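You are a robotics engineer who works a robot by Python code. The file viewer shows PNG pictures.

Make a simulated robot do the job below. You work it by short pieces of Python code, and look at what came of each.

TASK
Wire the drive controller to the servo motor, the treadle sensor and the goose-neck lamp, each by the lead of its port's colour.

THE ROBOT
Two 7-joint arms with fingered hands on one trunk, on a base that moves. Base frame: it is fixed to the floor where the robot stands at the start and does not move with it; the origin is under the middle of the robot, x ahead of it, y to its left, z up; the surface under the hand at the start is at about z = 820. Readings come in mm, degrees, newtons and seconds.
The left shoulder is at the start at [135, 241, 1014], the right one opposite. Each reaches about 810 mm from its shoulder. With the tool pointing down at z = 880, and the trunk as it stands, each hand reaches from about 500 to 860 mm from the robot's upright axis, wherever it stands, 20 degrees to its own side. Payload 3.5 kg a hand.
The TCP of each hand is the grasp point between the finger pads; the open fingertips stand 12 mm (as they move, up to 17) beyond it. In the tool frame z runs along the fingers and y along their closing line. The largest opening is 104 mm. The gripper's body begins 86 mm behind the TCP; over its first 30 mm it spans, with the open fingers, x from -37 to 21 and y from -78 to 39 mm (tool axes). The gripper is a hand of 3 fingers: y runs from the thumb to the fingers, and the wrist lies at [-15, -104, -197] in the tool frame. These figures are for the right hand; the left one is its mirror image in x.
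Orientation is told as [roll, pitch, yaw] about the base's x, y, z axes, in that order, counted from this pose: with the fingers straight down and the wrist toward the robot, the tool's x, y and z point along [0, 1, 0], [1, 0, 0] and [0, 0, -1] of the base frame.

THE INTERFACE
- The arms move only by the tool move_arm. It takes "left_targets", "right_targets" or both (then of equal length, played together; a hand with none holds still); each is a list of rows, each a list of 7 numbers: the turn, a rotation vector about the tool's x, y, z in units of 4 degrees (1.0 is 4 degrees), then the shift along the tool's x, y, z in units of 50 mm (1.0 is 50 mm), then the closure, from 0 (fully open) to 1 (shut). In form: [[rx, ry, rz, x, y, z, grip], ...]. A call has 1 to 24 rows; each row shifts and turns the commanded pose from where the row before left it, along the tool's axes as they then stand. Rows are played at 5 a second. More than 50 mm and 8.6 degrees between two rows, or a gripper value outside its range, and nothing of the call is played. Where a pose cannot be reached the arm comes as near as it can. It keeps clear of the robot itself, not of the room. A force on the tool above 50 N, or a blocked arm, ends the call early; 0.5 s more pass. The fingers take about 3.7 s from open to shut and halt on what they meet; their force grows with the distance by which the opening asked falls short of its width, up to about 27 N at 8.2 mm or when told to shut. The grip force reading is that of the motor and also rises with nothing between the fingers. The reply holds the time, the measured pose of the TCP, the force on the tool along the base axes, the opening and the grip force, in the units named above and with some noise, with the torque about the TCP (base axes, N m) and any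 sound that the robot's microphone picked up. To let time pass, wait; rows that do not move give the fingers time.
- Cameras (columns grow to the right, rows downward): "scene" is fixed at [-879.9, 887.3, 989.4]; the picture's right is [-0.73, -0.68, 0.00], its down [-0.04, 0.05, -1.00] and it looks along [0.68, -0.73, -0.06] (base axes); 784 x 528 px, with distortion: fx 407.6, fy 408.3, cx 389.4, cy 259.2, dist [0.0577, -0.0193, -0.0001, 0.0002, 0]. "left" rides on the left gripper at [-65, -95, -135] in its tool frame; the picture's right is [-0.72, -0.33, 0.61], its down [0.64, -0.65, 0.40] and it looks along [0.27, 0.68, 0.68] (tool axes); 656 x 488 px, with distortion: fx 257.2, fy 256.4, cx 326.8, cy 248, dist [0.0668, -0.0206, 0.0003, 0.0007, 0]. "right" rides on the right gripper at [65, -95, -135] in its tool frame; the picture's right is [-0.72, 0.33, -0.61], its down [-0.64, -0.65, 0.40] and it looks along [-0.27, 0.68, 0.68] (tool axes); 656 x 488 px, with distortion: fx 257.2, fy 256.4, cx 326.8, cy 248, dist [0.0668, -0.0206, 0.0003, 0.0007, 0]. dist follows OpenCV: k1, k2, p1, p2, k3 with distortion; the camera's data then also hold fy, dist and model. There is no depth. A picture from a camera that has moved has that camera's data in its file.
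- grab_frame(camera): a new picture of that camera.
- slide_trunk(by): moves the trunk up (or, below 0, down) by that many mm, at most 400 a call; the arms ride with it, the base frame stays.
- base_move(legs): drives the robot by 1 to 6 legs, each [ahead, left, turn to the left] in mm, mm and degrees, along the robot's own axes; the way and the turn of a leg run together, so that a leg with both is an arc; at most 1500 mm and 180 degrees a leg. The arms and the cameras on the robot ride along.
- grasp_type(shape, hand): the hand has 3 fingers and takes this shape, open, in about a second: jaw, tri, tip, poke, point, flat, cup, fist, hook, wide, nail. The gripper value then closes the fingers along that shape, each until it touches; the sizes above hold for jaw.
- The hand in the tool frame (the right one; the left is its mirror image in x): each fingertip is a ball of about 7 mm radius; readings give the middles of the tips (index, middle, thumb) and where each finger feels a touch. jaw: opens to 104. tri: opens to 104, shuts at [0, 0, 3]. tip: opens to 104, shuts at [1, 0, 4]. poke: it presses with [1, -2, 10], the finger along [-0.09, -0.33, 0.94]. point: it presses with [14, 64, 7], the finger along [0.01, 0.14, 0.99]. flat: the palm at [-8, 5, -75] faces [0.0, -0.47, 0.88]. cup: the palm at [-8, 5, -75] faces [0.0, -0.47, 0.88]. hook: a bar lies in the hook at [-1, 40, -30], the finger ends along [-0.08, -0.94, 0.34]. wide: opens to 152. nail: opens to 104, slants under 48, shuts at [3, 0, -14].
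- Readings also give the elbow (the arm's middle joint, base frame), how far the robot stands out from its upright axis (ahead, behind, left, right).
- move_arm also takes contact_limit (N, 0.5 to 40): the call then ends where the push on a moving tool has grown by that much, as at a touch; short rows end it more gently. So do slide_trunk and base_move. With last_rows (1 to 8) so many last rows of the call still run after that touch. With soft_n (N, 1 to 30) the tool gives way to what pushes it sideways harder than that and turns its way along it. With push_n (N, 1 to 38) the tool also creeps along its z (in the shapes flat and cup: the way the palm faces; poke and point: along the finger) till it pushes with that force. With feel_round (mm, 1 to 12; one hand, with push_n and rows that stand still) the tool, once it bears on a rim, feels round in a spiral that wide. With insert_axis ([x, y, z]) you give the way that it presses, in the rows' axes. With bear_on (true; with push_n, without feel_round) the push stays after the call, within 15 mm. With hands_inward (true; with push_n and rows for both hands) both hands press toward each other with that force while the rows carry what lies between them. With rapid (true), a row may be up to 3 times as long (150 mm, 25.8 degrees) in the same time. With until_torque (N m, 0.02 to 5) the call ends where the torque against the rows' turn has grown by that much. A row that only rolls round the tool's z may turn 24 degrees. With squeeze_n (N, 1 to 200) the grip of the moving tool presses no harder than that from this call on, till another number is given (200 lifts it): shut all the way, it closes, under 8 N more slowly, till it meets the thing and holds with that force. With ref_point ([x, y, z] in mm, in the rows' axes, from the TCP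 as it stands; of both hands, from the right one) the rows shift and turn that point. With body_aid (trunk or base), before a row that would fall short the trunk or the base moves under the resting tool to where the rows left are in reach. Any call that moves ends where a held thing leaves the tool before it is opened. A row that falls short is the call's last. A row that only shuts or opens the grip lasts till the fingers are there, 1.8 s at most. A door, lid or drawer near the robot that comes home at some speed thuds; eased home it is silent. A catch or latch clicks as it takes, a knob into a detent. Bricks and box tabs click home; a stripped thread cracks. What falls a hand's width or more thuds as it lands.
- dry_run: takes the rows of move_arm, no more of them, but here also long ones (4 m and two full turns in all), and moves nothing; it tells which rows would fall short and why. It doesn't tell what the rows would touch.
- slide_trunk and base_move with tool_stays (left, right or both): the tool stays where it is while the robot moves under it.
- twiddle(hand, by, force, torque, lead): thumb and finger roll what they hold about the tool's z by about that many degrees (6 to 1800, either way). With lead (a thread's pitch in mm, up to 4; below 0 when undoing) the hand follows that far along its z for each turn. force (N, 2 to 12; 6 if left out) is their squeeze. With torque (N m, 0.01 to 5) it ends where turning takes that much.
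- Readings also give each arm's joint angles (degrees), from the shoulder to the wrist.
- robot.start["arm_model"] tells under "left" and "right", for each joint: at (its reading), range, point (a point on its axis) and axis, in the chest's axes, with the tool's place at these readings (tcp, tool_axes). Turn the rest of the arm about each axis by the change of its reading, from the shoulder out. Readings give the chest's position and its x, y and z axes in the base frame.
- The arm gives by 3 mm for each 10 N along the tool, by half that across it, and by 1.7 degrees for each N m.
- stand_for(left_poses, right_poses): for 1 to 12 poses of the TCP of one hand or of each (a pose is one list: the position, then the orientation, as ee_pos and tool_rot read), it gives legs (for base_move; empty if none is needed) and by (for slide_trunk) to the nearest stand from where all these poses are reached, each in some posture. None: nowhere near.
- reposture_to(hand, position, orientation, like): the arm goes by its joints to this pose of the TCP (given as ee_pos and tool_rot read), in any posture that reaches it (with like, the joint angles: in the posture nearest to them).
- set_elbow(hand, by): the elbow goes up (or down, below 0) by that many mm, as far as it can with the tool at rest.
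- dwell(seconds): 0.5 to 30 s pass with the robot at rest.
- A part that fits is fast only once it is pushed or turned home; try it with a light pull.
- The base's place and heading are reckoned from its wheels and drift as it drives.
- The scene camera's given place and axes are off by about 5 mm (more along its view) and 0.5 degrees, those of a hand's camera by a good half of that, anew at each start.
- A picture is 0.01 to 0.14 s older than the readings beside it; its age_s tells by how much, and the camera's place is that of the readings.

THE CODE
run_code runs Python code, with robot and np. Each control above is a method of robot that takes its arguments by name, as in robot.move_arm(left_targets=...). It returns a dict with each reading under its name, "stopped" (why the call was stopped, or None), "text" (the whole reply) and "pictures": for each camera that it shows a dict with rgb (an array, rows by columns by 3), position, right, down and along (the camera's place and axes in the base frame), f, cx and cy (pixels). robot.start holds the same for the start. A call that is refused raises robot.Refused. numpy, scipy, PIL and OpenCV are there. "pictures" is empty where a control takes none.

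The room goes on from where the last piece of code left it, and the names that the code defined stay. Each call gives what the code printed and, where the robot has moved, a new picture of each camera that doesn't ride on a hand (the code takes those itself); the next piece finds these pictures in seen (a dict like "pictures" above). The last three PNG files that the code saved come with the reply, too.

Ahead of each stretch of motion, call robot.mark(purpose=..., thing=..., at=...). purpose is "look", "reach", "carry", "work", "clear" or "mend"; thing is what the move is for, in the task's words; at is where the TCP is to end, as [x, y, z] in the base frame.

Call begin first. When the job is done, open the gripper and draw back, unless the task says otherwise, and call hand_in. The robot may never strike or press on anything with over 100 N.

Request:
begin()

```text
The code runs in /workdir/runs/start0.
time_s: 0.0
left_ee_pos: [391.7, 247.4, 1199.0]
left_tool_rot: [0.0, 0.0, 0.1]
left_ft_force: [-0.7, 0.7, 0.1]
left_ft_torque: [-0.03, 0.0, 0.02]
left_opening: 103.6
left_finger_force: 0.1
left_shape: jaw
left_fingertips: [[-6.1, 57.8, 2.7], [9.8, 59.1, 4.4], [-0.4, -59.2, 2.2]]
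left_joint angles: [168.0, 50.6, -77.9, 101.3, 111.4, -115.2, 57.1]
left_elbow: [237.5, 456.4, 1201.9]
right_ee_pos: [478.8, -88.9, 1202.7]
right_tool_rot: [0.0, -0.1, 0.0]
right_ft_force: [0.0, 0.3, -1.5]
right_ft_torque: [0.04, -0.01, 0.02]
right_opening: 103.4
right_finger_force: 0.1
right_shape: jaw
right_fingertips: [[5.9, 57.3, 3.0], [-11.3, 59.2, 4.2], [-0.1, -59.7, 2.5]]
right_joint angles: [152.3, 20.0, -67.6, 82.3, -86.8, 115.2, -115.7]
right_elbow: [339.2, -313.9, 1224.0]
trunk travel left (down, up): [-114.0, 640.0]
robot x, y, heading: [0.0, -0.2, 0.2]
stands out: [555.0, 240.0, 526.0, 392.0]
chest position: [114.7, 1.0, 1020.4]
chest axes: [[0.9469, 0.0, -0.3216], [0.0, 1.0, 0.0], [0.3216, 0.0, 0.9469]]
at 0 s; pictures: scene
```

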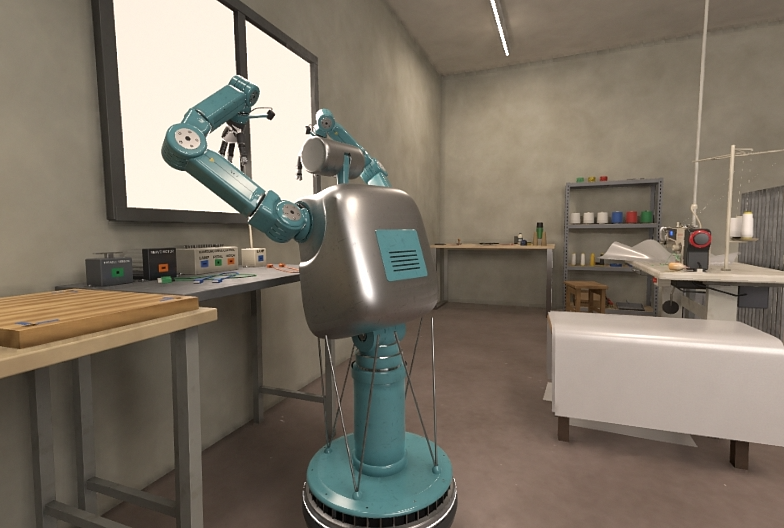

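```python
from PIL import Image
import json
print(robot.start.keys())
P={}
for c in ['scene','left','right']:
    r=robot.grab_frame(camera=c)
    P[c]=r['pictures'][c]
    print(c,{k:v for k,v in P[c].items() if k!='rgb'})
im=Image.fromarray(P['scene']['rgb']).crop((60,220,330,320)).resize((1620,600),Image.LANCZOS); im.save('s.png')
Image.fromarray(P['left']['rgb']).resize((1312,976),Image.LANCZOS).save('l.png')
Image.fromarray(P['right']['rgb']).resize((1312,976),Image.LANCZOS).save('r.png')
print(robot.start['arm_model'])
```

```text
dict_keys(['stopped', 'text', 'time_s', 'left_ee_pos', 'left_tool_rot', 'left_ft_force', 'left_ft_torque', 'left_opening', 'left_finger_force', 'left_shape', 'left_fingertips', 'left_joint angles', 'left_elbow', 'right_ee_pos', 'right_tool_rot', 'right_ft_force', 'right_ft_torque', 'right_opening', 'right_finger_force', 'right_shape', 'right_fingertips', 'right_joint angles', 'right_elbow', 'trunk travel left (down, up)', 'robot x, y, heading', 'stands out', 'chest position', 'chest axes', 'pictures', 'arm_model'])
scene {'position': array([-879.9,  887.3,  989.4]), 'right': array([-0.7299, -0.6836,  0.    ]), 'down': array([-0.0435,  0.0465, -0.998 ]), 'along': array([ 0.6822, -0.7284, -0.0637]), 'f': 407.6, 'cx': 389.4, 'cy': 259.2, 'fy': 408.3, 'dist': array([ 0.0577, -0.0193, -0.0001,  0.0002,  0.    ]), 'model': 'radial', 'age_s': 0.117}
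left {'position': array([ 298.4,  184.2, 1333.7]), 'right': array([-0.3257, -0.7206, -0.6121]), 'down': array([-0.6545,  0.6391, -0.4041]), 'along': array([ 0.6824,  0.269 , -0.6797]), 'f': 257.2, 'cx': 326.8, 'cy': 248.0, 'fy': 256.4, 'dist': array([ 0.0668, -0.0206,  0.0003,  0.0007,  0.    ]), 'model': 'radial', 'age_s': 0.029}
right {'position': array([ 383.4,  -24.6, 1338.6]), 'right': array([ 0.325 , -0.7202,  0.6129]), 'down': array([-0.6526, -0.6399, -0.4058]), 'along': array([ 0.6844, -0.2681, -0.678 ]), 'f': 257.2, 'cx': 326.8, 'cy': 248.0, 'fy': 256.4, 'dist': array([ 0.0668, -0.0206,  0.0003,  0.0007,  0.    ]), 'model': 'radial', 'age_s': 0.042}
{'left': {'at': [168.02, 50.63, -77.86, 101.29, 111.39, -115.17, 57.08], 'range': [[-66.0, 170.0], [-23.0, 147.0], [-147.0, 147.0], [2.0, 144.0], [-164.0, 164.0], [-115.0, 115.0], [-172.0, 172.0]], 'point': [[20.0, 173.5, 0.0], [20.0, 240.5, 0.0], [31.9, 310.5, 56.1], [58.3, 455.9, 209.6], [55.2, 406.5, 289.1], [41.2, 262.7, 411.5], [86.7, 262.7, 380.5]], 'axis': [[0.0, -1.0, 0.0], [-0.9782, 0.0, 0.2075], [-0.1316, -0.7731, -0.6205], [0.9901, -0.1333, -0.0439], [0.0736, 0.7595, -0.6464], [-0.4724, -0.5442, -0.6933], [-0.8262, -0.0004, 0.5633]], 'slides': [False, False, False, False, False, False, False], 'tcp': [203.5, 247.7, 258.2], 'tool_axes': [[-0.0008, 1.0, -0.0005], [0.9471, 0.0009, 0.3208], [0.3208, -0.0002, -0.9471]]}, 'right': {'at': [152.32, 19.95, -67.6, 82.26, -86.79, 115.16, -115.75], 'range': [[-66.0, 170.0], [-23.0, 147.0], [-147.0, 147.0], [2.0, 144.0], [-164.0, 164.0], [-115.0, 115.0], [-172.0, 172.0]], 'point': [[20.0, -173.5, 0.0], [20.0, -240.5, 0.0], [59.5, -271.4, 75.3], [146.2, -318.5, 264.2], [147.8, -258.9, 336.4], [123.1, -104.6, 443.2], [168.6, -104.6, 412.2]], 'axis': [[0.0, -1.0, 0.0], [0.8855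, 0.0, -0.4646], [0.4367, -0.3412, 0.8324], [-0.8791, -0.3582, 0.3144], [-0.1303, 0.8152, 0.5643], [-0.5069, 0.4344, -0.7446], [0.8266, 0.0001, -0.5627]], 'slides': [False, False, False, False, False, False, False], 'tcp': [285.4, -89.5, 290.0], 'tool_axes': [[-0.0001, 1.0, 0.0], [0.9469, 0.0001, 0.3215], [0.3215, 0.0, -0.9469]]}}
at 0 s; pictures: s.png, l.png, r.png
```

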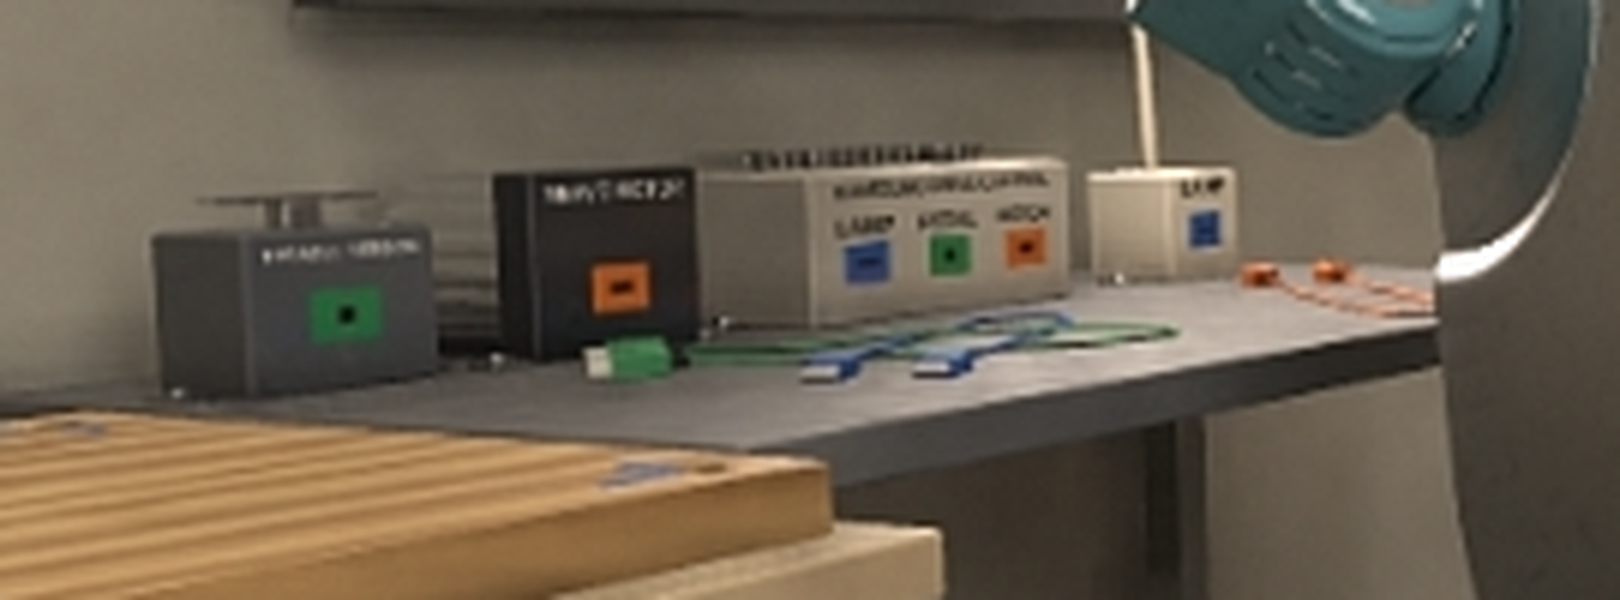

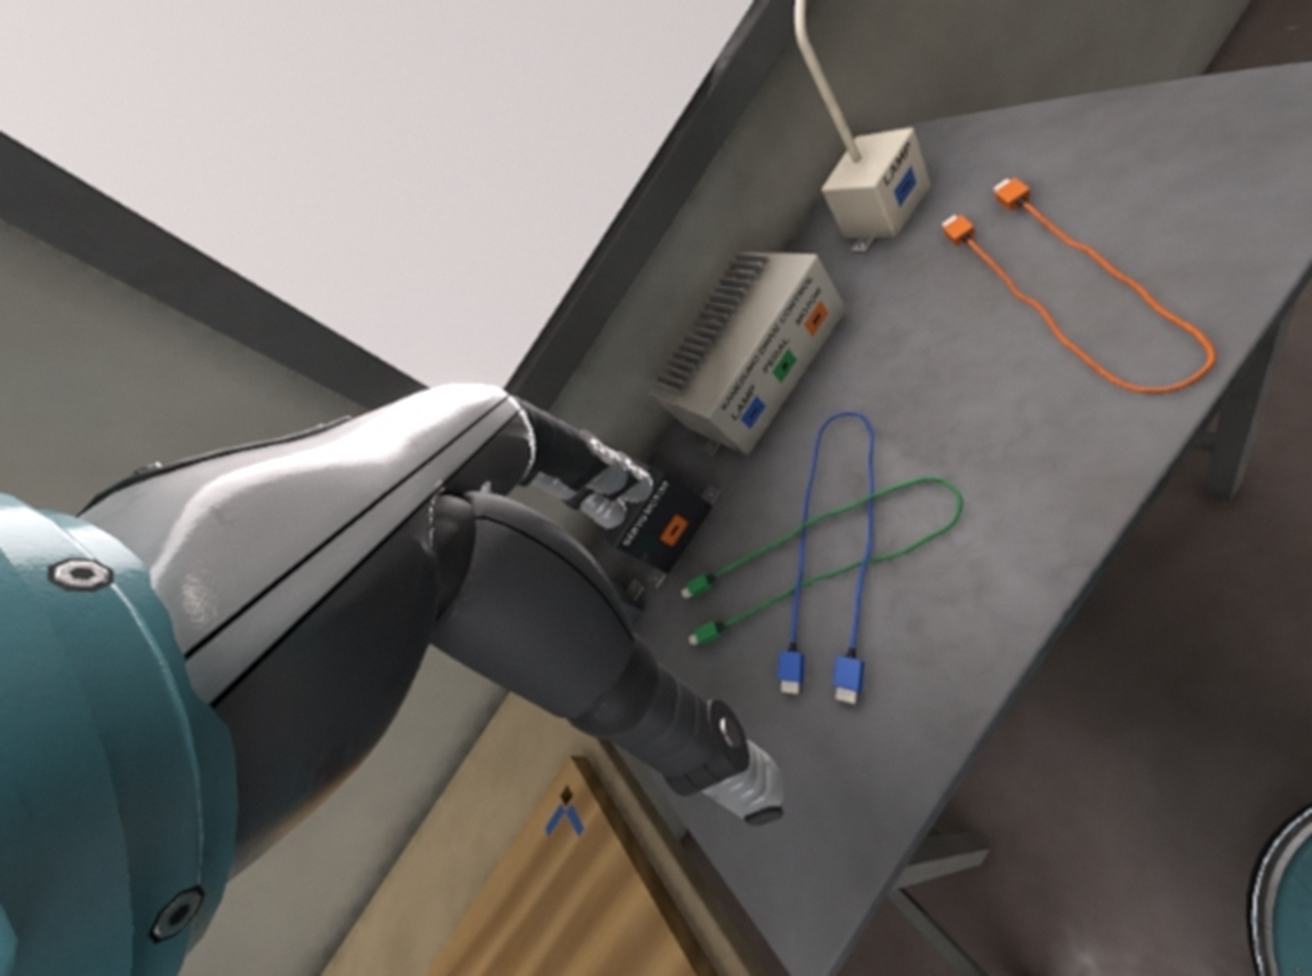

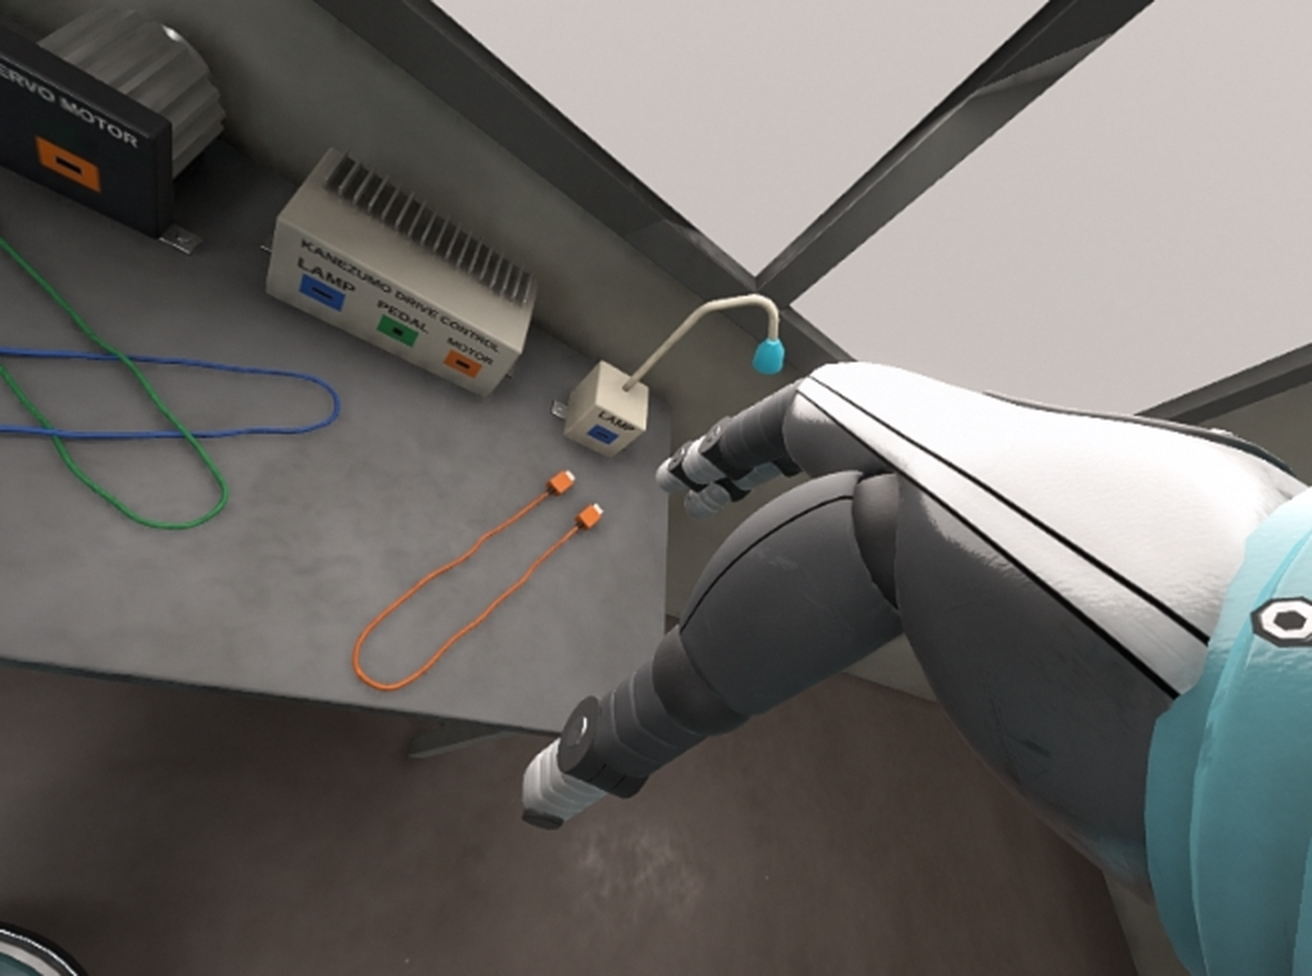

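```python
import cv2
from scipy.spatial.transform import Rotation as Rot
def K(p): return np.array([[p['f'],0,p['cx']],[0,p.get('fy',p['f']),p['cy']],[0,0,1]])
def Rc(p): return np.stack([p['right'],p['down'],p['along']],1)
def ray(p,u,v):
    n=cv2.undistortPointsIter(np.array([[[u,v]]],float),K(p),np.array(p['dist'],float),None,None,(3,100,1e-10))[0,0]
    d=Rc(p)@np.array([n[0],n[1],1]); return d/np.linalg.norm(d)
def onz(p,u,v,z):
    d=ray(p,u,v); return p['position']+d*(z-p['position'][2])/d[2]
def proj(p,X):
    X=np.asarray(X,float); sh=X.shape[:-1]
    c=(X.reshape(-1,3)-p['position'])@Rc(p)
    x=c[:,0]/c[:,2]; y=c[:,1]/c[:,2]; r2=x*x+y*y
    k1,k2,p1,p2,k3=p['dist']
    g=1+k1*r2+k2*r2*r2
    xd=x*g+2*p1*x*y+p2*(r2+2*x*x); yd=y*g+p1*(r2+2*y*y)+2*p2*x*y
    u=p['f']*xd+p['cx']; v=p['fy']*yd+p['cy']
    bad=(c[:,2]<=0)|(r2>3.5); u[bad]=-999; v[bad]=-999
    return np.stack([u,v],-1).reshape(sh+(2,))
def tri(obs):
    A=np.zeros((3,3));b=np.zeros(3)
    for p,u,v in obs:
        d=ray(p,u,v);M=np.eye(3)-np.outer(d,d);A+=M;b+=M@p['position']
    X=np.linalg.solve(A,b)
    return X,[np.round(proj(p,X)-[u,v],1) for p,u,v in obs]
def plane_view(p,o,a,b,ra,rb,s,grid=None):
    # picture right = a, down = b
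    A=np.arange(ra[0],ra[1],1/s);B=np.arange(rb[0],rb[1],1/s)
    X=np.array(o,float)+A[None,:,None]*np.array(a,float)+B[:,None,None]*np.array(b,float)
    uv=proj(p,X).astype(np.float32)
    im=cv2.remap(np.ascontiguousarray(p['rgb']),uv[...,0],uv[...,1],cv2.INTER_CUBIC)
    return im
def top(p,z,xr,yr,s=1.5,grid=50):
    im=plane_view(p,[0,0,z],[0,-1,0],[-1,0,0],(-yr[1],-yr[0]),(-xr[1],-xr[0]),s).copy()
    ov=im.copy()
    for x in range(int(np.ceil(xr[0]/grid)*grid),int(xr[1])+1,grid):
        v=int(round((xr[1]-x)*s)); cv2.line(ov,(0,v),(im.shape[1],v),(255,255,0),1); cv2.putText(im,str(x),(2,v-2),0,0.45,(255,255,0),1);cv2.putText(ov,str(x),(2,v-2),0,0.45,(255,255,0),1)
    for y in range(int(np.ceil(yr[0]/grid)*grid),int(yr[1])+1,grid):
        u=int(round((yr[1]-y)*s)); cv2.line(ov,(u,0),(u,im.shape[0]),(255,255,0),1); cv2.putText(im,str(y),(u+2,12),0,0.45,(255,255,0),1);cv2.putText(ov,str(y),(u+2,12),0,0.45,(255,255,0),1)
    return cv2.addWeighted(im,0.8,ov,0.2,0)
def crop(p,u0,v0,u1,v1,s):
    return np.array(Image.fromarray(p['rgb']).crop((u0,v0,u1,v1)).resize((int((u1-u0)*s),int((v1-v0)*s)),Image.BICUBIC))
def save(im,n): Image.fromarray(np.asarray(im)).save(n)
def grab(c,n=1):
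    ps=[robot.grab_frame(camera=c)['pictures'][c] for i in range(n)]
    p=dict(ps[-1]); p['rgb']=np.mean([q['rgb'].astype(float) for q in ps],0).round().astype(np.uint8)
    for k in ['position','right','down','along']: p[k]=np.mean([q[k] for q in ps],0)
    return p
for c in P: P[c]=grab(c,4)
P0=dict(P)
save(top(P['left'],820,(250,850),(-600,550),1.3),'a.png')
save(top(P['right'],820,(250,850),(-600,550),1.3),'b.png')
L=P['left'];R=P['right'];S=P['scene']
def h(u,v): return ((u+.5)/2-.5,(v+.5)/2-.5)
def sc(u,v): return (60+(u+.5)/6-.5,220+(v+.5)/6-.5)
for n,l,r,s in [('c lamp',(752,413),(322,292),(868,263)),('c pedal',(785,365),(398,330),(950,254)),('c motor',(817,319),(463,364),(1026,247)),('lamp',(906,187),(603,434),(1205,229)),('motor',(674,530),(68,165),(621,287))]:
    print(n,tri([(L,*h(*l)),(R,*h(*r))]),tri([(L,*h(*l)),(R,*h(*r)),(S,*sc(*s))]))
print('o1',tri([(L,*h(958,230)),(R,*h(561,484))]))
print('o2',tri([(L,*h(1012,193)),(R,*h(589,517))]))
print('bend',tri([(L,*h(862,244)),(R,*h(559,408))]))
```

```text
c lamp (array([769.70689024, 203.02418714, 860.92222673]), [array([-0.2, -0.1]), array([-0.1,  0.2])]) (array([764.16262256, 201.68076627, 867.85116242]), [array([-0.1, -0.7]), array([-1. , -0.5]), array([0.2, 0.3])])
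c pedal (array([792.97893234, 135.99721886, 863.39374717]), [array([-0.4, -0.2]), array([-0.2,  0.5])]) (array([788.55791577, 136.03410562, 869.06116419]), [array([-0.5, -0.7]), array([-0.9, -0.3]), array([0.4, 0.3])])
c motor (array([822.1495177 ,  71.11333435, 857.78170885]), [array([-0.4, -0.2]), array([-0.2,  0.4])]) (array([811.88610956,  71.77198378, 869.22072361]), [array([-0.2, -1.3]), array([-1.2, -0.6]), array([0.3, 0.4])])
lamp (array([ 896.28004111, -108.32408955,  853.71606793]), [array([-0.4, -0.3]), array([-0.2,  0.4])]) (array([ 876.5565363 , -101.72102658,  871.86297406]), [array([ 0.4, -2.1]), array([-1.3, -0.4]), array([0.1, 0.4])])
motor (array([698.29172646, 364.58374724, 868.80937423]), [array([-0.1, -0.1]), array([-0.1,  0.2])]) (array([701.40317063, 367.70604952, 865.85267157]), [array([-0.8,  0.3]), array([ 0.2, -0.3]), array([0.7, 0.4])])
o1 (array([ 813.59341226, -106.37552384,  817.32071313]), [array([0.3, 0.1]), array([ 0.1, -0.2])])
o2 (array([ 798.60112458, -160.64182085,  820.10384347]), [array([0.2, 0. ]), array([ 0. , -0.1])])
bend (array([909.57087237, -42.86912439, 823.00474086]), [array([-0.2, -0.1]), array([-0.1,  0.1])])
at 0 s; pictures: a.png, b.png
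```

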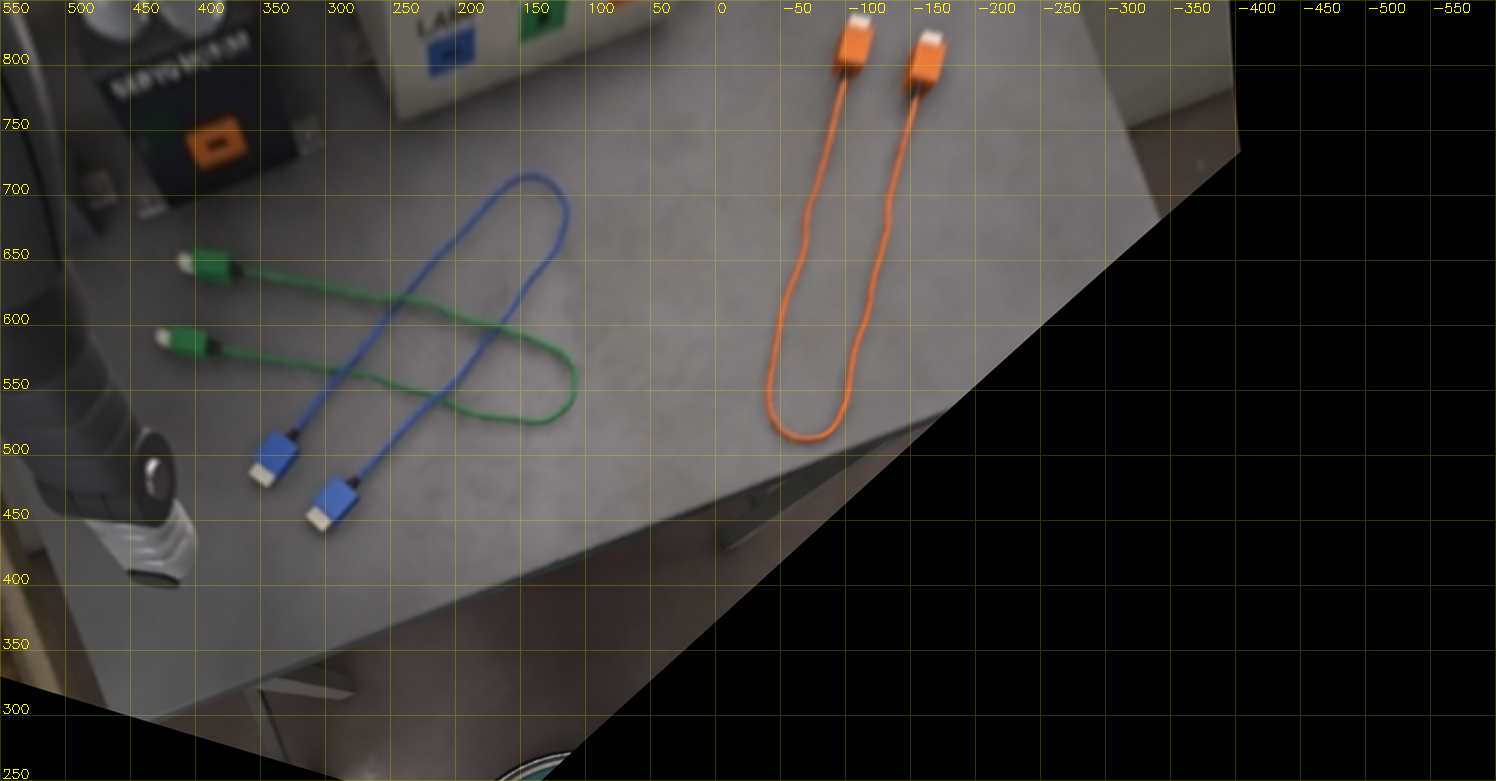

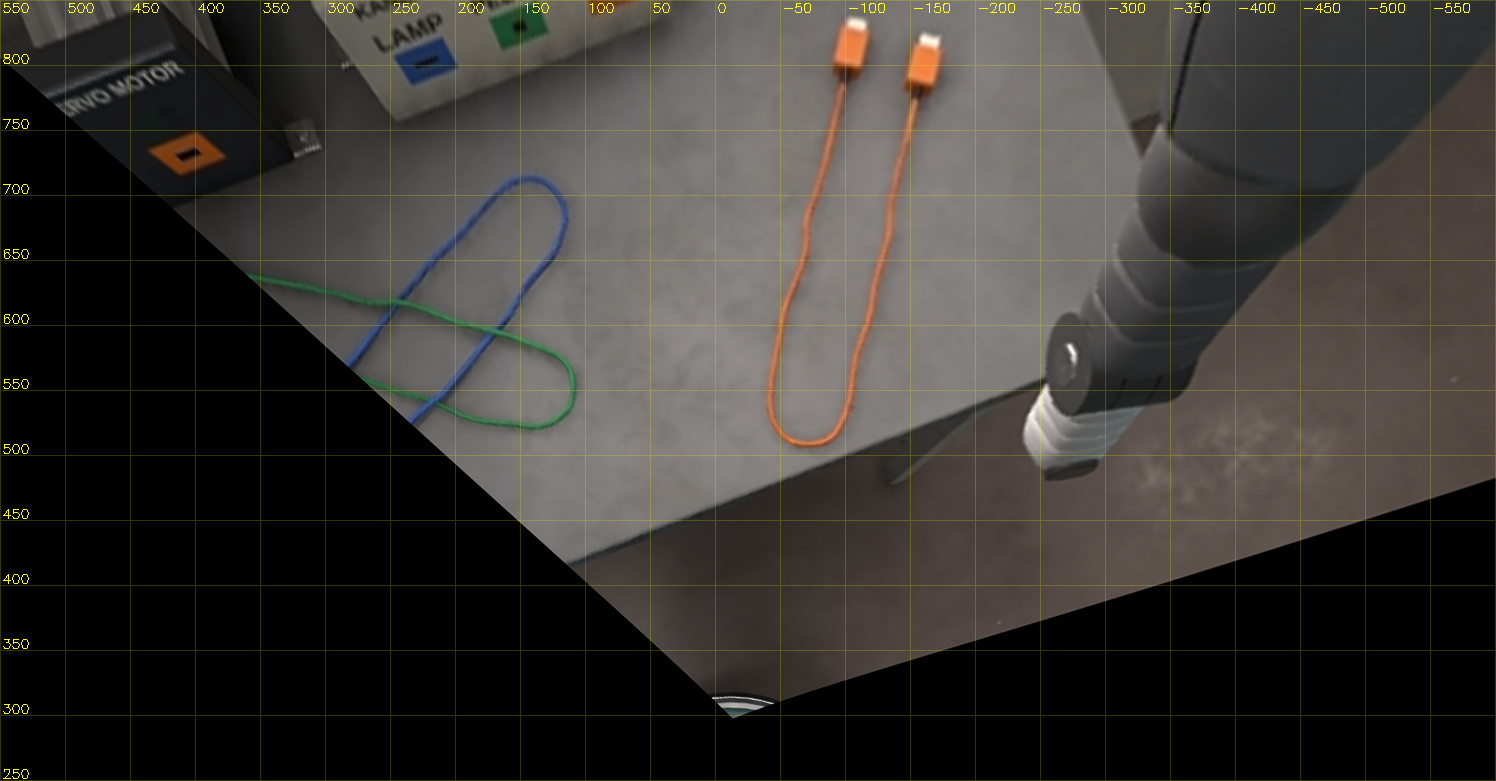

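```python
for c in P: P0[c]=grab(c,10)
L=P0['left'];R=P0['right'];S=P0['scene']
save(crop(L,320,220,490,365,7),'a.png')
save(crop(R,0,55,260,275,5),'b.png')
save(crop(S,75,235,305,295,7),'c.png')
```

```text
at 0 s; pictures: a.png, b.png, c.png
```

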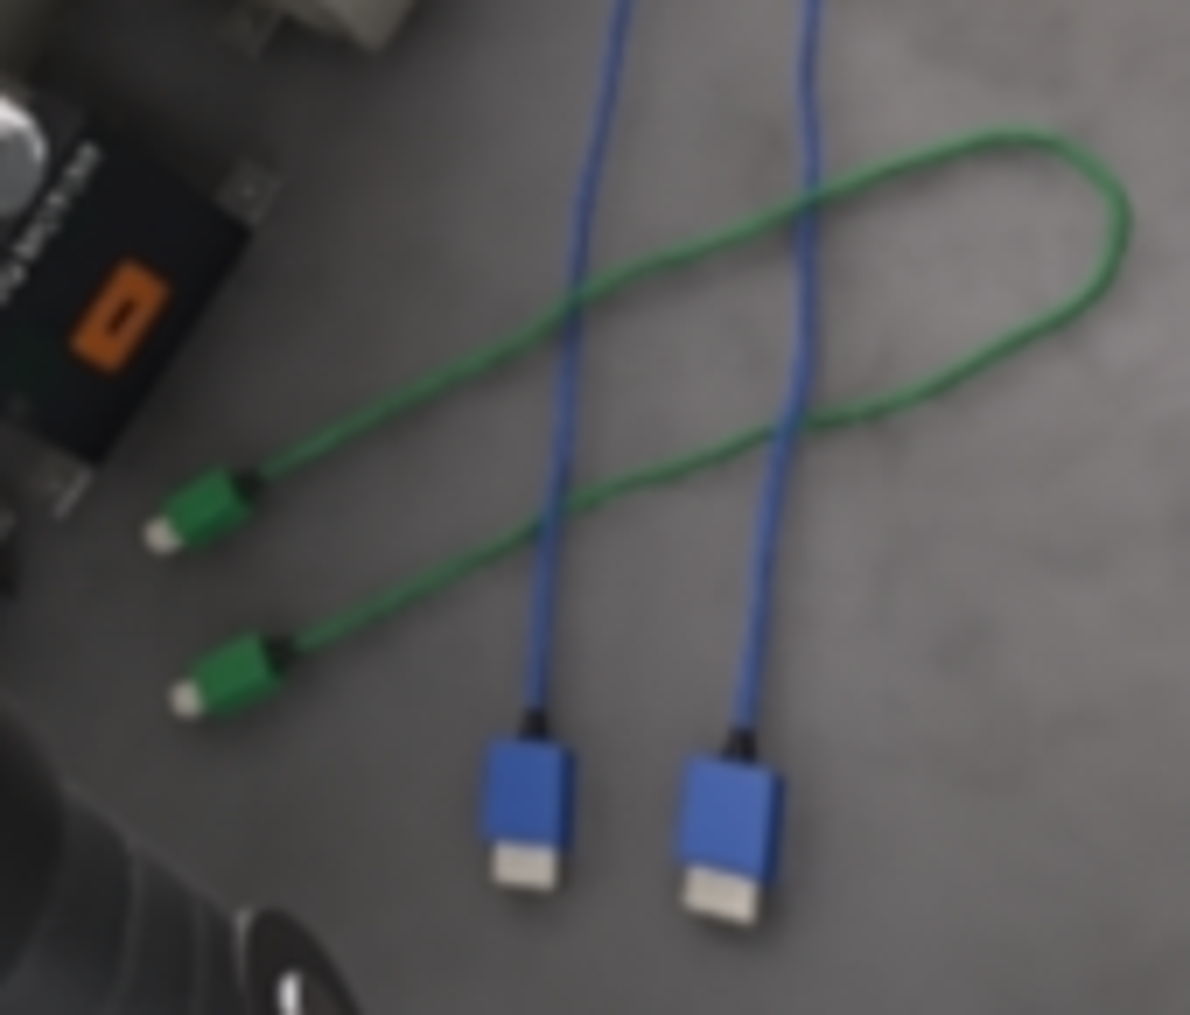

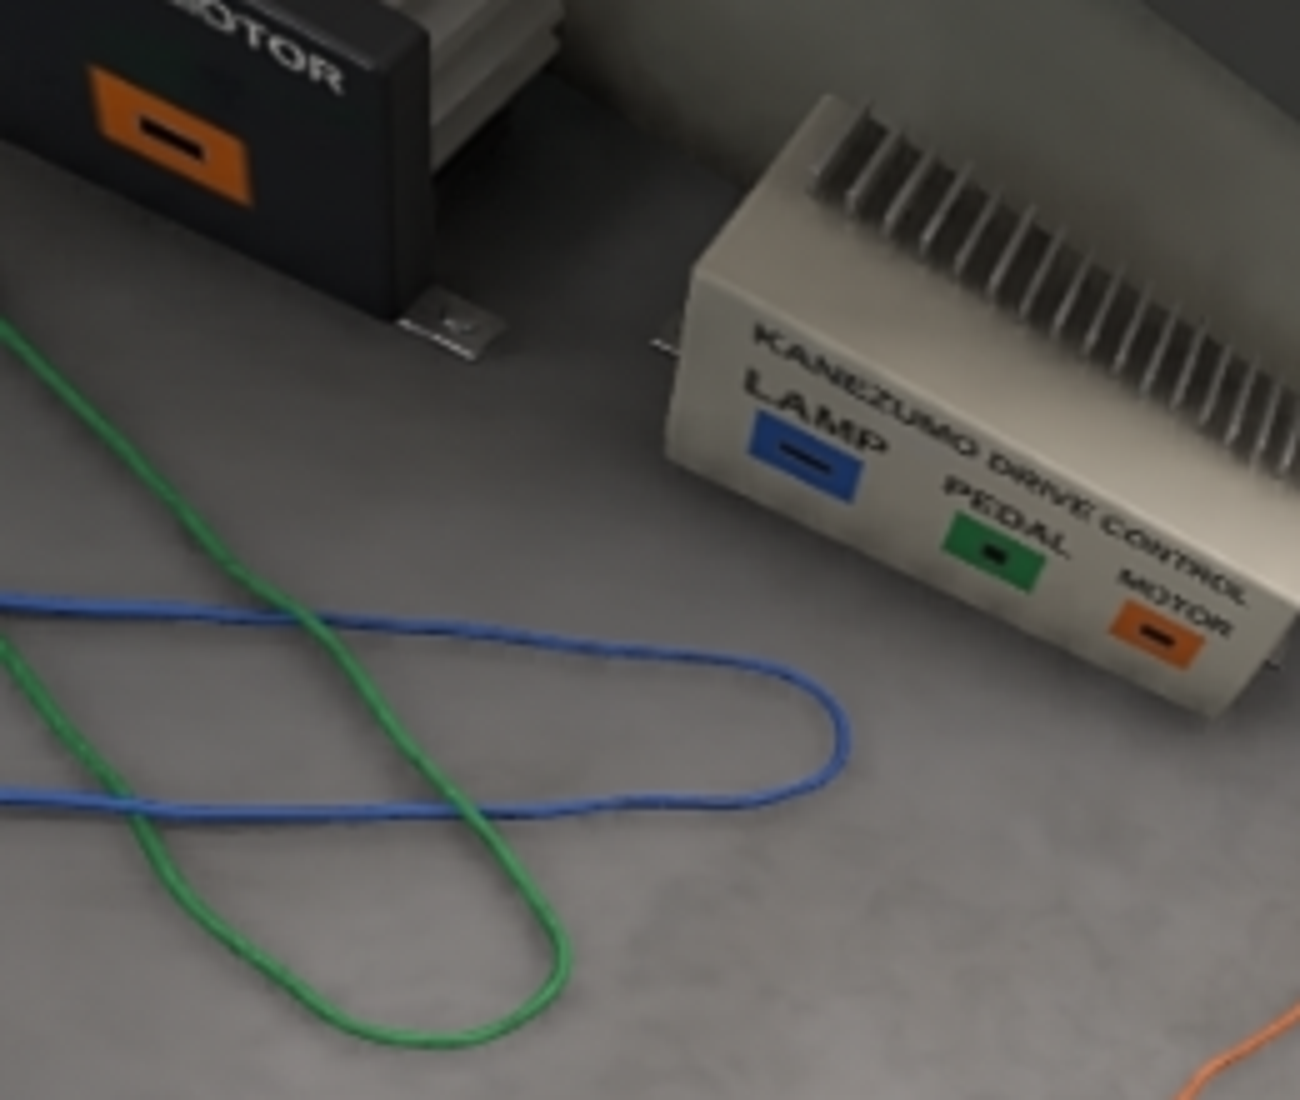

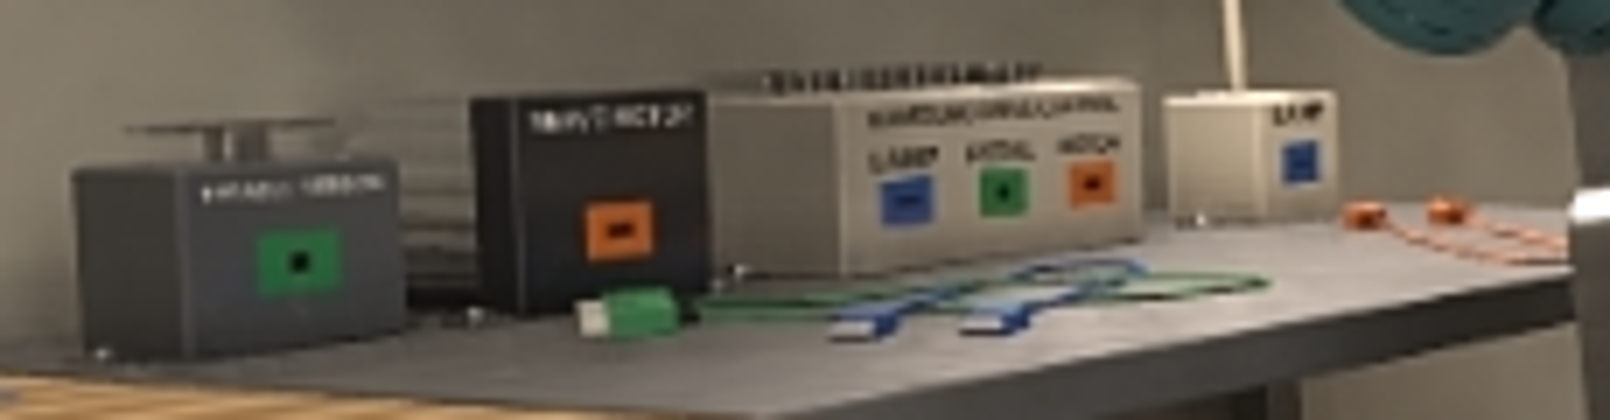

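```python
from scipy.optimize import least_squares
np.set_printoptions(precision=2,suppress=True,linewidth=160)
R0=np.array([[0,1,0],[1,0,0],[0,0,-1.]]).T
def rpy2R(r): return Rot.from_euler('xyz',r,degrees=True).as_matrix()@R0
def R2rpy(M): return Rot.from_matrix(M@R0.T).as_euler('xyz',degrees=True)
def dirv(a): return np.array([np.cos(np.radians(a)),np.sin(np.radians(a)),0])
Z=np.array([0,0,1.])
def gripR(psi,tilt,sgn):
    # plug points along psi; tool x = sgn * plug direction (at no tilt); fingers lean toward the plug tip by tilt
    d=dirv(psi);t=np.radians(tilt)
    z=-Z*np.cos(t)+d*np.sin(t); x=sgn*(d*np.cos(t)+Z*np.sin(t)); y=np.cross(z,x)
    return np.stack([x,y,z],1)
AM=robot.start['arm_model']
def rod(a,t):
    a=np.asarray(a)/np.linalg.norm(a);Kx=np.array([[0,-a[2],a[1]],[a[2],0,-a[0]],[-a[1],a[0],0]]);return np.eye(3)+np.sin(t)*Kx+(1-np.cos(t))*Kx@Kx
def fk(hand,q,chest):
    m=AM[hand];M=np.eye(3);t=np.zeros(3);pts=[];axs=[]
    for i in range(7):
        p=np.array(m['point'][i]);Ri=rod(m['axis'][i],np.radians(q[i]-m['at'][i]))
        pts.append(M@p+t);axs.append(M@np.array(m['axis'][i]))
        t=t+M@(p-Ri@p);M=M@Ri
    cp,cR=chest
    return cp+cR@(M@np.array(m['tcp'])+t),cR@M@np.array(m['tool_axes']).T,cp+np.array(pts)@cR.T,np.array(axs)@cR.T
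def chest_of(r): return np.array(r['chest position']),np.array(r['chest axes']).T
def ik(hand,p,M,chest,q0,it=80,center=0.15):
    rg=np.array(AM[hand]['range']);q=np.array(q0,float);mid=rg.mean(1);hw=(rg[:,1]-rg[:,0])/2
    for k in range(it):
        pp,MM,pts,ax=fk(hand,q,chest)
        e=np.r_[(p-pp)/300,Rot.from_matrix(M@MM.T).as_rotvec()]
        J=np.r_[np.cross(ax,pp-pts).T/300,ax.T]
        Ji=J.T@np.linalg.inv(J@J.T+1e-3*np.eye(6))
        dq=Ji@e
        if k<it-10:
            s=(q-mid)/hw; dq+=(np.eye(7)-Ji@J)@(-center*s**5*3)
        n=np.abs(dq).max()
        if n>0.3: dq*=0.3/n
        q=np.clip(q+np.degrees(dq),rg[:,0],rg[:,1])
    return q,np.linalg.norm(e)*300,np.minimum(q-rg[:,0],rg[:,1]-q).min()
rng=np.random.default_rng(0)
def iks(hand,p,M,chest,n=10):
    rg=np.array(AM[hand]['range']);out=[]
    for i in range(n):
        q,e,m=ik(hand,np.array(p,float),M,chest,rng.uniform(rg[:,0],rg[:,1]) if i else AM[hand]['at'])
        if e<1 and not any(np.abs(q-o[0]).max()<30 for o in out): out.append((q,m))
    return sorted(out,key=lambda o:-o[1])
ch0=chest_of(robot.start)
print(gripR(90,0,1),R2rpy(gripR(21,25,1)))
U=dirv(21.3);V=dirv(111.3)
# treadle port from scene camera on plane u=786
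def s7(u,v): return (75+(u+.5)/7-.5,235+(v+.5)/7-.5)
for n,uv in [('tread',(299,262)),('motor',(620,230)),('cl',(907,200)),('cp',(1003,192)),('cm',(1093,183)),('lamp',(1301,162))]:
    d=ray(S,*s7(*uv));X=S['position']+d*(786-U@S['position'])/(U@d);print(n,X,V@X)
T={'g1':([645,388,830],78),'g2':([587,405,830],78),'b1':([500,337,828],143),'b2':([465,292,828],141),'o1':([812,-105,828],-12),'o2':([800,-160,828],-12),
'tread':([620,520,865],21),'motor':([682,358,865],21),'cl':([747,195,865],21),'cp':([772,129,865],21),'cm':([797,64,865],21),'lamp':([866,-110,865],21)}
for hand in ['left','right']:
  for sgn in [1,-1]:
    print(hand,sgn)
    for n,(p,a) in T.items():
        o=iks(hand,p,gripR(a,25,sgn),ch0,6)
        print('  ',n,[(np.round(q).astype(int).tolist(),round(m)) for q,m in o[:2]])
```

```text
[[ 0.  1.  0.]
 [ 1. -0.  0.]
 [ 0.  0. -1.]] [ 25.   0. -69.]
tread [640.98 519.77 865.46] 251.4286529010163
motor [699.24 370.34 867.3 ] 91.04512042002298
cl [764.63 202.63 870.13] -88.96643477608914
cp [790.14 137.18 870.03] -159.21593976146278
cm [816.1   70.6  870.84] -230.6697799311203
lamp [ 885.03 -106.18  873.11] -420.4150479365135
left 1
   g1 [([95, 62, -72, 103, 48, -73, 22], 41), ([59, 33, -10, 103, -159, 96, 169], 3)]
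   g2 [([91, 73, -69, 116, 49, -74, 25], 28), ([111, 74, -93, 116, -129, 69, -151], 21)]
   b1 [([132, 45, -120, 115, 76, -109, 108], 6), ([-34, 143, 42, 115, 84, -95, 110], 4)]
   b2 [([136, 39, -122, 123, 84, -107, 119], 8)]
   o1 []
   o2 []
   tread [([83, 69, -42, 65, 104, -78, -87], 37)]
   motor [([90, 56, -54, 79, 92, -68, -62], 47), ([130, -11, 116, 79, 107, 85, 35], 12)]
   cl [([97, 32, -61, 68, 79, -64, -47], 51)]
   cp [([100, 20, -62, 56, 75, -63, -47], 43), ([105, 22, -73, 56, -96, 57, 134], 38)]
   cm [([105, 4, -62, 34, 74, -59, -53], 27)]
   lamp []
left -1
   g1 []
   g2 [([96, -20, 63, 57, -112, -109, 132], 3), ([112, -22, 100, 57, 40, 96, -38], 1)]
   b1 [([126, -12, 127, 65, 46, 111, 20], 4), ([113, 44, -101, 65, 128, -115, -93], 0)]
   b2 [([118, 46, -108, 81, -46, 106, 95], 9), ([-51, 138, 54, 81, 143, -99, -92], 9)]
   o1 []
   o2 []
   tread [([78, -7, 38, 88, -68, -89, 62], 16), ([110, 61, -87, 88, 48, -106, 139], 9)]
   motor [([127, 31, -116, 75, -108, 101, -22], 14), ([78, -15, 18, 75, -69, -103, 85], 8)]
   cl []
   cp []
   cm []
   lamp []
right 1
   g1 []
   g2 []
   b1 []
   b2 [([107, -17, -90, 66, -94, 46, -138], 6)]
   o1 []
   o2 []
   tread []
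   motor []
   cl []
   cp []
   cm []
   lamp []
right -1
   g1 []
   g2 []
   b1 []
   b2 []
   o1 []
   o2 [([99, 11, -47, 28, 77, -66, -80], 26), ([105, 14, -75, 28, -77, 59, 100], 26)]
   tread []
   motor []
   cl []
   cp []
   cm []
   lamp []
at 0 s; pictures: none, as the robot has not moved
```

```python
def tv(X): return np.array([U@X,V@X,X[2]])
def bv(u,v,z): return u*U+v*V+z*Z
for n,uv in [('head',(768,357)),('headbot',(768,374)),('top',(745,299)),('neck',(705,308)),('base',(628,387))]:
    d=ray(R,*h(*uv));X=R['position']+d*(-420-V@R['position'])/(V@d);print(n,X,tv(X))
for n,uv in [('tread top',(190,170)),('tread top r',(400,163)),('motor top',(515,97)),('motor r',(708,92)),('c top',(838,100)),('c r',(1138,83)),('lamp top',(1260,97)),('treadbot',(192,360))]:
    d=ray(S,*s7(*uv));X=S['position']+d*(786-U@S['position'])/(U@d);print(n,tv(X))
poses=[list(map(float,p))+R2rpy(gripR(a,10,1)).tolist() for p,a in T.values()]
print(robot.stand_for(left_poses=poses)['text'])
def chest_at(u,v,hd,up=None):
    Rz=Rot.from_euler('z',hd,degrees=True).as_matrix()
    if up is None: return bv(u,v,0)+Rz@ch0[0],Rz@ch0[1]
    return bv(u,v,up),Rz
res=[]
import itertools,time
t0=time.time()
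for u,v,hd,up in itertools.product([40,100,160],[-130,-190,-250],[-10,5,21],[None,1150]):
    ch=chest_at(u,v,hd,up);ms=[]
    for n,(p,a) in T.items():
        q,e,m=ik('left',np.array(p,float),gripR(a,10,1),ch,[95,50,-65,85,75,-70,a-75],it=40)
        ms.append(round(m) if e<1 else -round(e))
    res.append((min(ms),u,v,hd,up,ms))
for r_ in sorted(res,key=lambda r:-r[0])[:14]: print(r_)
print(time.time()-t0)
```

```text
head [ 801.44 -138.32 1143.98] [ 696.45 -420.   1143.98]
headbot [ 783.62 -145.27 1142.16] [ 677.32 -420.   1142.16]
top [ 894.37 -102.09 1123.65] [ 796.19 -420.   1123.65]
neck [ 936.29  -85.75 1066.15] [ 841.19 -420.   1066.15]
base [927.99 -88.98 918.38] [ 832.28 -420.    918.38]
tread top [786.   296.44 909.57]
tread top r [786.   203.09 907.39]
motor top [786.   144.75 936.13]
motor r [786.    37.48 935.1 ]
c top [786.   -44.05 928.09]
c r [ 786.   -270.65  930.73]
lamp top [ 786.   -381.41  918.23]
treadbot [786.   299.08 826.93]
legs: [[375.0, -75.0, 0.0], [0.0, 0.0, -30.0]]
by: 200.0
(-35, 160, -250, -10, 1150, [41, 32, 7, -32, 44, 46, -35, 25, 53, 55, 56, 52])
(-47, 160, -190, 5, 1150, [50, 41, 13, 2, -43, -47, -27, 38, 48, 50, 47, -44])
(-51, 40, -190, 5, None, [51, 43, 10, -16, -19, -20, -51, 24, 35, 38, 40, -22])
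(-52, 100, -250, -10, None, [25, 16, 2, -52, 39, 41, -39, 27, 44, 43, 42, 45])
(-57, 40, -130, 5, None, [45, 36, 7, -15, -49, -57, -14, 29, 38, 40, 41, -55])
(-57, 160, -130, -10, 1150, [33, 26, 2, -57, -15, -24, 22, 42, 56, 58, 57, -12])
(-59, 100, -190, -10, 1150, [53, 43, 15, 4, -29, -30, -59, 39, 49, 51, 52, -23])
(-63, 160, -190, -10, 1150, [39, 33, 3, -63, 39, 32, 22, 32, 55, 56, 58, 39])
(-65, 40, -190, -10, None, [37, 27, 5, -65, 34, 37, -43, 27, 38, 40, 42, 44])
(-65, 160, -250, 5, 1150, [56, 49, 15, 4, -12, -9, -65, 33, 46, 49, 51, -1])
(-70, 100, -130, -10, 1150, [48, 39, 13, 4, -58, -70, -16, 44, 51, 52, 50, -65])
(-78, 40, -250, -10, None, [36, 27, 12, -5, 33, 37, -78, 17, 36, 38, 40, 43])
(-90, 160, -130, 5, 1150, [45, 36, 13, 4, -81, -73, 26, 43, 50, 48, 36, -90])
(-91, 100, -250, 5, None, [43, 38, 2, -91, 36, 35, -41, 24, 37, 40, 42, 38])
11.55660080909729
at 0 s; pictures: scene
```

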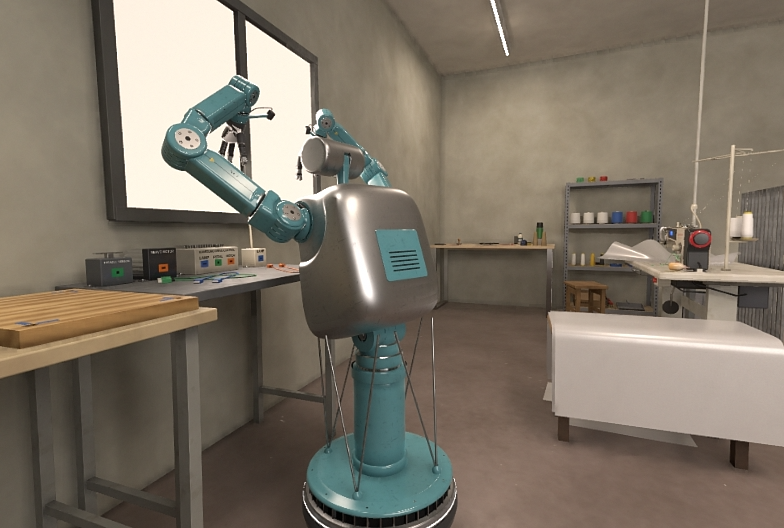

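```python
def marg(ch,names,tilt=10):
    ms=[]
    for n in names:
        p,a=T[n]
        q,e,m=ik('left',np.array(p,float),gripR(a,tilt,1),ch,[95,50,-65,85,75,-70,a-75],it=40)
        ms.append(round(m) if e<1 else -round(e))
    return ms
print(marg(ch0,list(T),10),marg(ch0,list(T),15))
res=[]
for u,v,hd,up in itertools.chain(itertools.product([20,60,100],[-220,-280,-340],[-10,5,21],[None]),itertools.product([150,200],[-220,-280,-340],[-10,5,21],[1100,1220])):
    ms=marg(chest_at(u,v,hd,up),['b1','b2','o1','o2','motor','lamp'])
    res.append((min(ms),u,v,hd,up,ms))
for r_ in sorted(res,key=lambda r:-r[0])[:16]: print(r_)
```

```text
[48, 35, 8, 8, -141, -150, 21, 33, 39, -2, -37, -162] [46, 33, 7, 8, -128, -136, 27, 38, 43, 34, -21, -150]
(14, 200, -340, 5, 1220, [25, 14, 42, 38, 29, 44])
(11, 150, -280, -10, 1220, [21, 11, 47, 46, 40, 53])
(9, 200, -280, 5, 1220, [19, 9, 30, 26, 38, 32])
(6, 150, -220, -10, 1220, [16, 6, 30, 30, 38, 40])
(5, 150, -340, -10, 1100, [17, 5, 40, 44, 26, 52])
(5, 200, -280, -10, 1220, [13, 5, 52, 52, 10, 59])
(3, 150, -280, 5, 1100, [16, 3, 21, 22, 25, 26])
(3, 200, -340, -10, 1220, [21, 12, 53, 56, 3, 59])
(2, 100, -340, 5, None, [14, 2, 34, 38, 13, 44])
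(1, 200, -340, 5, 1100, [13, 1, 39, 43, 24, 48])
(0, 60, -280, -10, None, [9, 0, 35, 38, 16, 44])
(0, 60, -280, 5, None, [13, 0, 31, 35, 17, 38])
(0, 100, -280, 21, None, [13, 0, 2, 3, 20, 0])
(0, 200, -220, -10, 1220, [8, 0, 46, 40, 17, 47])
(-3, 150, -340, -10, 1220, [28, 17, 46, 50, -3, 63])
(-7, 20, -220, -10, None, [12, -7, 31, 35, 18, 43])
at 0 s; pictures: none, as the robot has not moved
```

```python
from scipy.spatial.transform import Slerp
from scipy.interpolate import PchipInterpolator
st=dict(robot.start); G={'left':0.,'right':0.}
def upd(r):
    global st; st=r; return r
def pose(hand='left',n=1):
    rs=[st] if n==1 else [robot.grab_frame(camera=hand) for i in range(n)]
    rs=[r for r in rs if hand+'_ee_pos' in r] or [st]
    return np.mean([r[hand+'_ee_pos'] for r in rs],0),Rot.from_matrix([rpy2R(r[hand+'_tool_rot']) for r in rs]).mean().as_matrix()
def plan(wps,hand='left',g=None,step=35,rstep=6,start=None,ease=True,nmin=2):
    p0,M0=start or pose(hand)
    ps=[p0]+[np.array(w[0],float) for w in wps];Ms=[M0]+[w[1] for w in wps]
    c=[0]
    for i in range(len(wps)):
        c.append(c[-1]+max(np.linalg.norm(ps[i+1]-ps[i])/step,np.degrees(Rot.from_matrix(Ms[i].T@Ms[i+1]).magnitude())/rstep,1e-3))
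    n=max(nmin,int(np.ceil(c[-1]+(2 if ease else 0))))
    w=np.ones(n)
    if ease and n>=4: w[0]=w[-1]=.33;w[1]=w[-2]=.67
    s=np.clip(np.r_[0,np.cumsum(w)]/w.sum()*c[-1],0,c[-1])
    pp=PchipInterpolator(c,np.array(ps))(s);MM=Slerp(c,Rot.from_matrix(Ms))(s).as_matrix()
    g0=G[hand];g1=g0 if g is None else g
    rows=[]
    for i in range(n):
        rows.append(list(np.degrees(Rot.from_matrix(MM[i].T@MM[i+1]).as_rotvec())/4)+list(MM[i].T@(pp[i+1]-pp[i])/50)+[g0+(g1-g0)*min(1,(i+1)/max(1,n*0.7))])
    return [[float(x) for x in r] for r in rows]
def show(r,hand='left'):
    print('stopped',r['stopped'],'t',r['time_s'])
    for k in r:
        if k.startswith(hand) and 'shape' not in k: print('  ',k,r[k])
    print('   uvz',tv(np.array(r[hand+'_ee_pos'])))
    for k in r:
        if k not in robot.start and not k.startswith(hand): print('  *',k,r[k])
def go(wps,hand='left',g=None,step=35,rstep=6,ease=True,hold=0,nmin=2,quiet=False,**kw):
    rows=plan(wps,hand,g,step,rstep,ease=ease,nmin=nmin)
    rows+=[[0]*6+[rows[-1][6]]]*hold
    for i in range(0,len(rows),24):
        r=upd(robot.move_arm(**{hand+'_targets':rows[i:i+24]},**kw))
        if r['stopped']: break
    G[hand]=rows[-1][6]
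    if not quiet or r['stopped']: show(r,hand)
    return r
def dry(wps,hand='left',**k):
    return robot.dry_run(**{hand+'_targets':plan(wps,hand,step=80,rstep=15,ease=False)})['text']
def mark(p,t,at): robot.mark(purpose=p,thing=t,at=[round(float(x),1) for x in at])
Mg=gripR(78,14,1)
print(dry([([615,372,960],Mg),([645,388,830],Mg),([630,370,880],Mg),([700,110,890],gripR(21.3,14,1)),([772,129,868],gripR(21.3,14,1))]))
mark('reach','green lead',[645,388,830])
r=go([([620,378,950],Mg)],g=0.6)
print(r['text'])
A1=grab('left',6)
save(crop(A1,0,0,656,488,2),'a.png')
```

```text
every row is in reach
left fingertips at the last pose, as now bent (base frame): [[787.0, 73.0, 864.0], [803.0, 78.0, 867.0], [750.0, 184.0, 866.0]]
stopped None t 3.0
   left_ee_pos [620.3, 379.9, 951.0]
   left_tool_rot [13.7, 0.2, -11.9]
   left_ft_force [0.2, 0.4, -0.2]
   left_ft_torque [0.01, -0.01, 0.01]
   left_opening 40.9
   left_finger_force 0.0
   left_fingertips [[-6.6, 28.0, 3.8], [11.1, 28.0, 3.6], [0.1, -28.0, 3.2]]
   left_joint angles [132.4, 64.9, -95.7, 99.2, 77.2, -74.1, 19.3]
   left_elbow [275.6, 499.3, 1070.9]
   left joints allow a turn about the tool's z of [100.0, -150.0]
   uvz [715.93 128.62 951.  ]
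time_s: 3.0
left_ee_pos: [620.3, 379.9, 951.0]
left_tool_rot: [13.7, 0.2, -11.9]
left_ft_force: [0.2, 0.4, -0.2]
left_ft_torque: [0.01, -0.01, 0.01]
left_opening: 40.9
left_finger_force: 0.0
left_shape: jaw
left_fingertips: [[-6.6, 28.0, 3.8], [11.1, 28.0, 3.6], [0.1, -28.0, 3.2]]
left_joint angles: [132.4, 64.9, -95.7, 99.2, 77.2, -74.1, 19.3]
left_elbow: [275.6, 499.3, 1070.9]
right_ee_pos: [478.9, -88.8, 1202.7]
right_tool_rot: [0.0, -0.1, 0.0]
right_ft_force: [0.2, 0.1, 1.0]
right_ft_torque: [0.0, 0.0, 0.0]
right_opening: 103.4
right_finger_force: 0.0
right_shape: jaw
right_fingertips: [[5.9, 57.3, 3.0], [-11.3, 59.2, 4.2], [-0.1, -59.7, 2.5]]
right_joint angles: [152.3, 20.0, -67.6, 82.3, -86.8, 115.1, -115.7]
right_elbow: [339.0, -318.9, 1221.8]
left joints allow a turn about the tool's z of: [100.0, -150.0]
trunk travel left (down, up): [-114.0, 640.0]
robot x, y, heading: [0.0, -0.2, 0.2]
stands out: [685.0, 240.0, 567.0, 392.0]
chest position: [114.7, 1.1, 1020.5]
chest axes: [[0.9469, 0.0, -0.3215], [0.0, 1.0, -0.0001], [0.3215, 0.0001, 0.9469]]
at 3 s; pictures: scene, a.png
```

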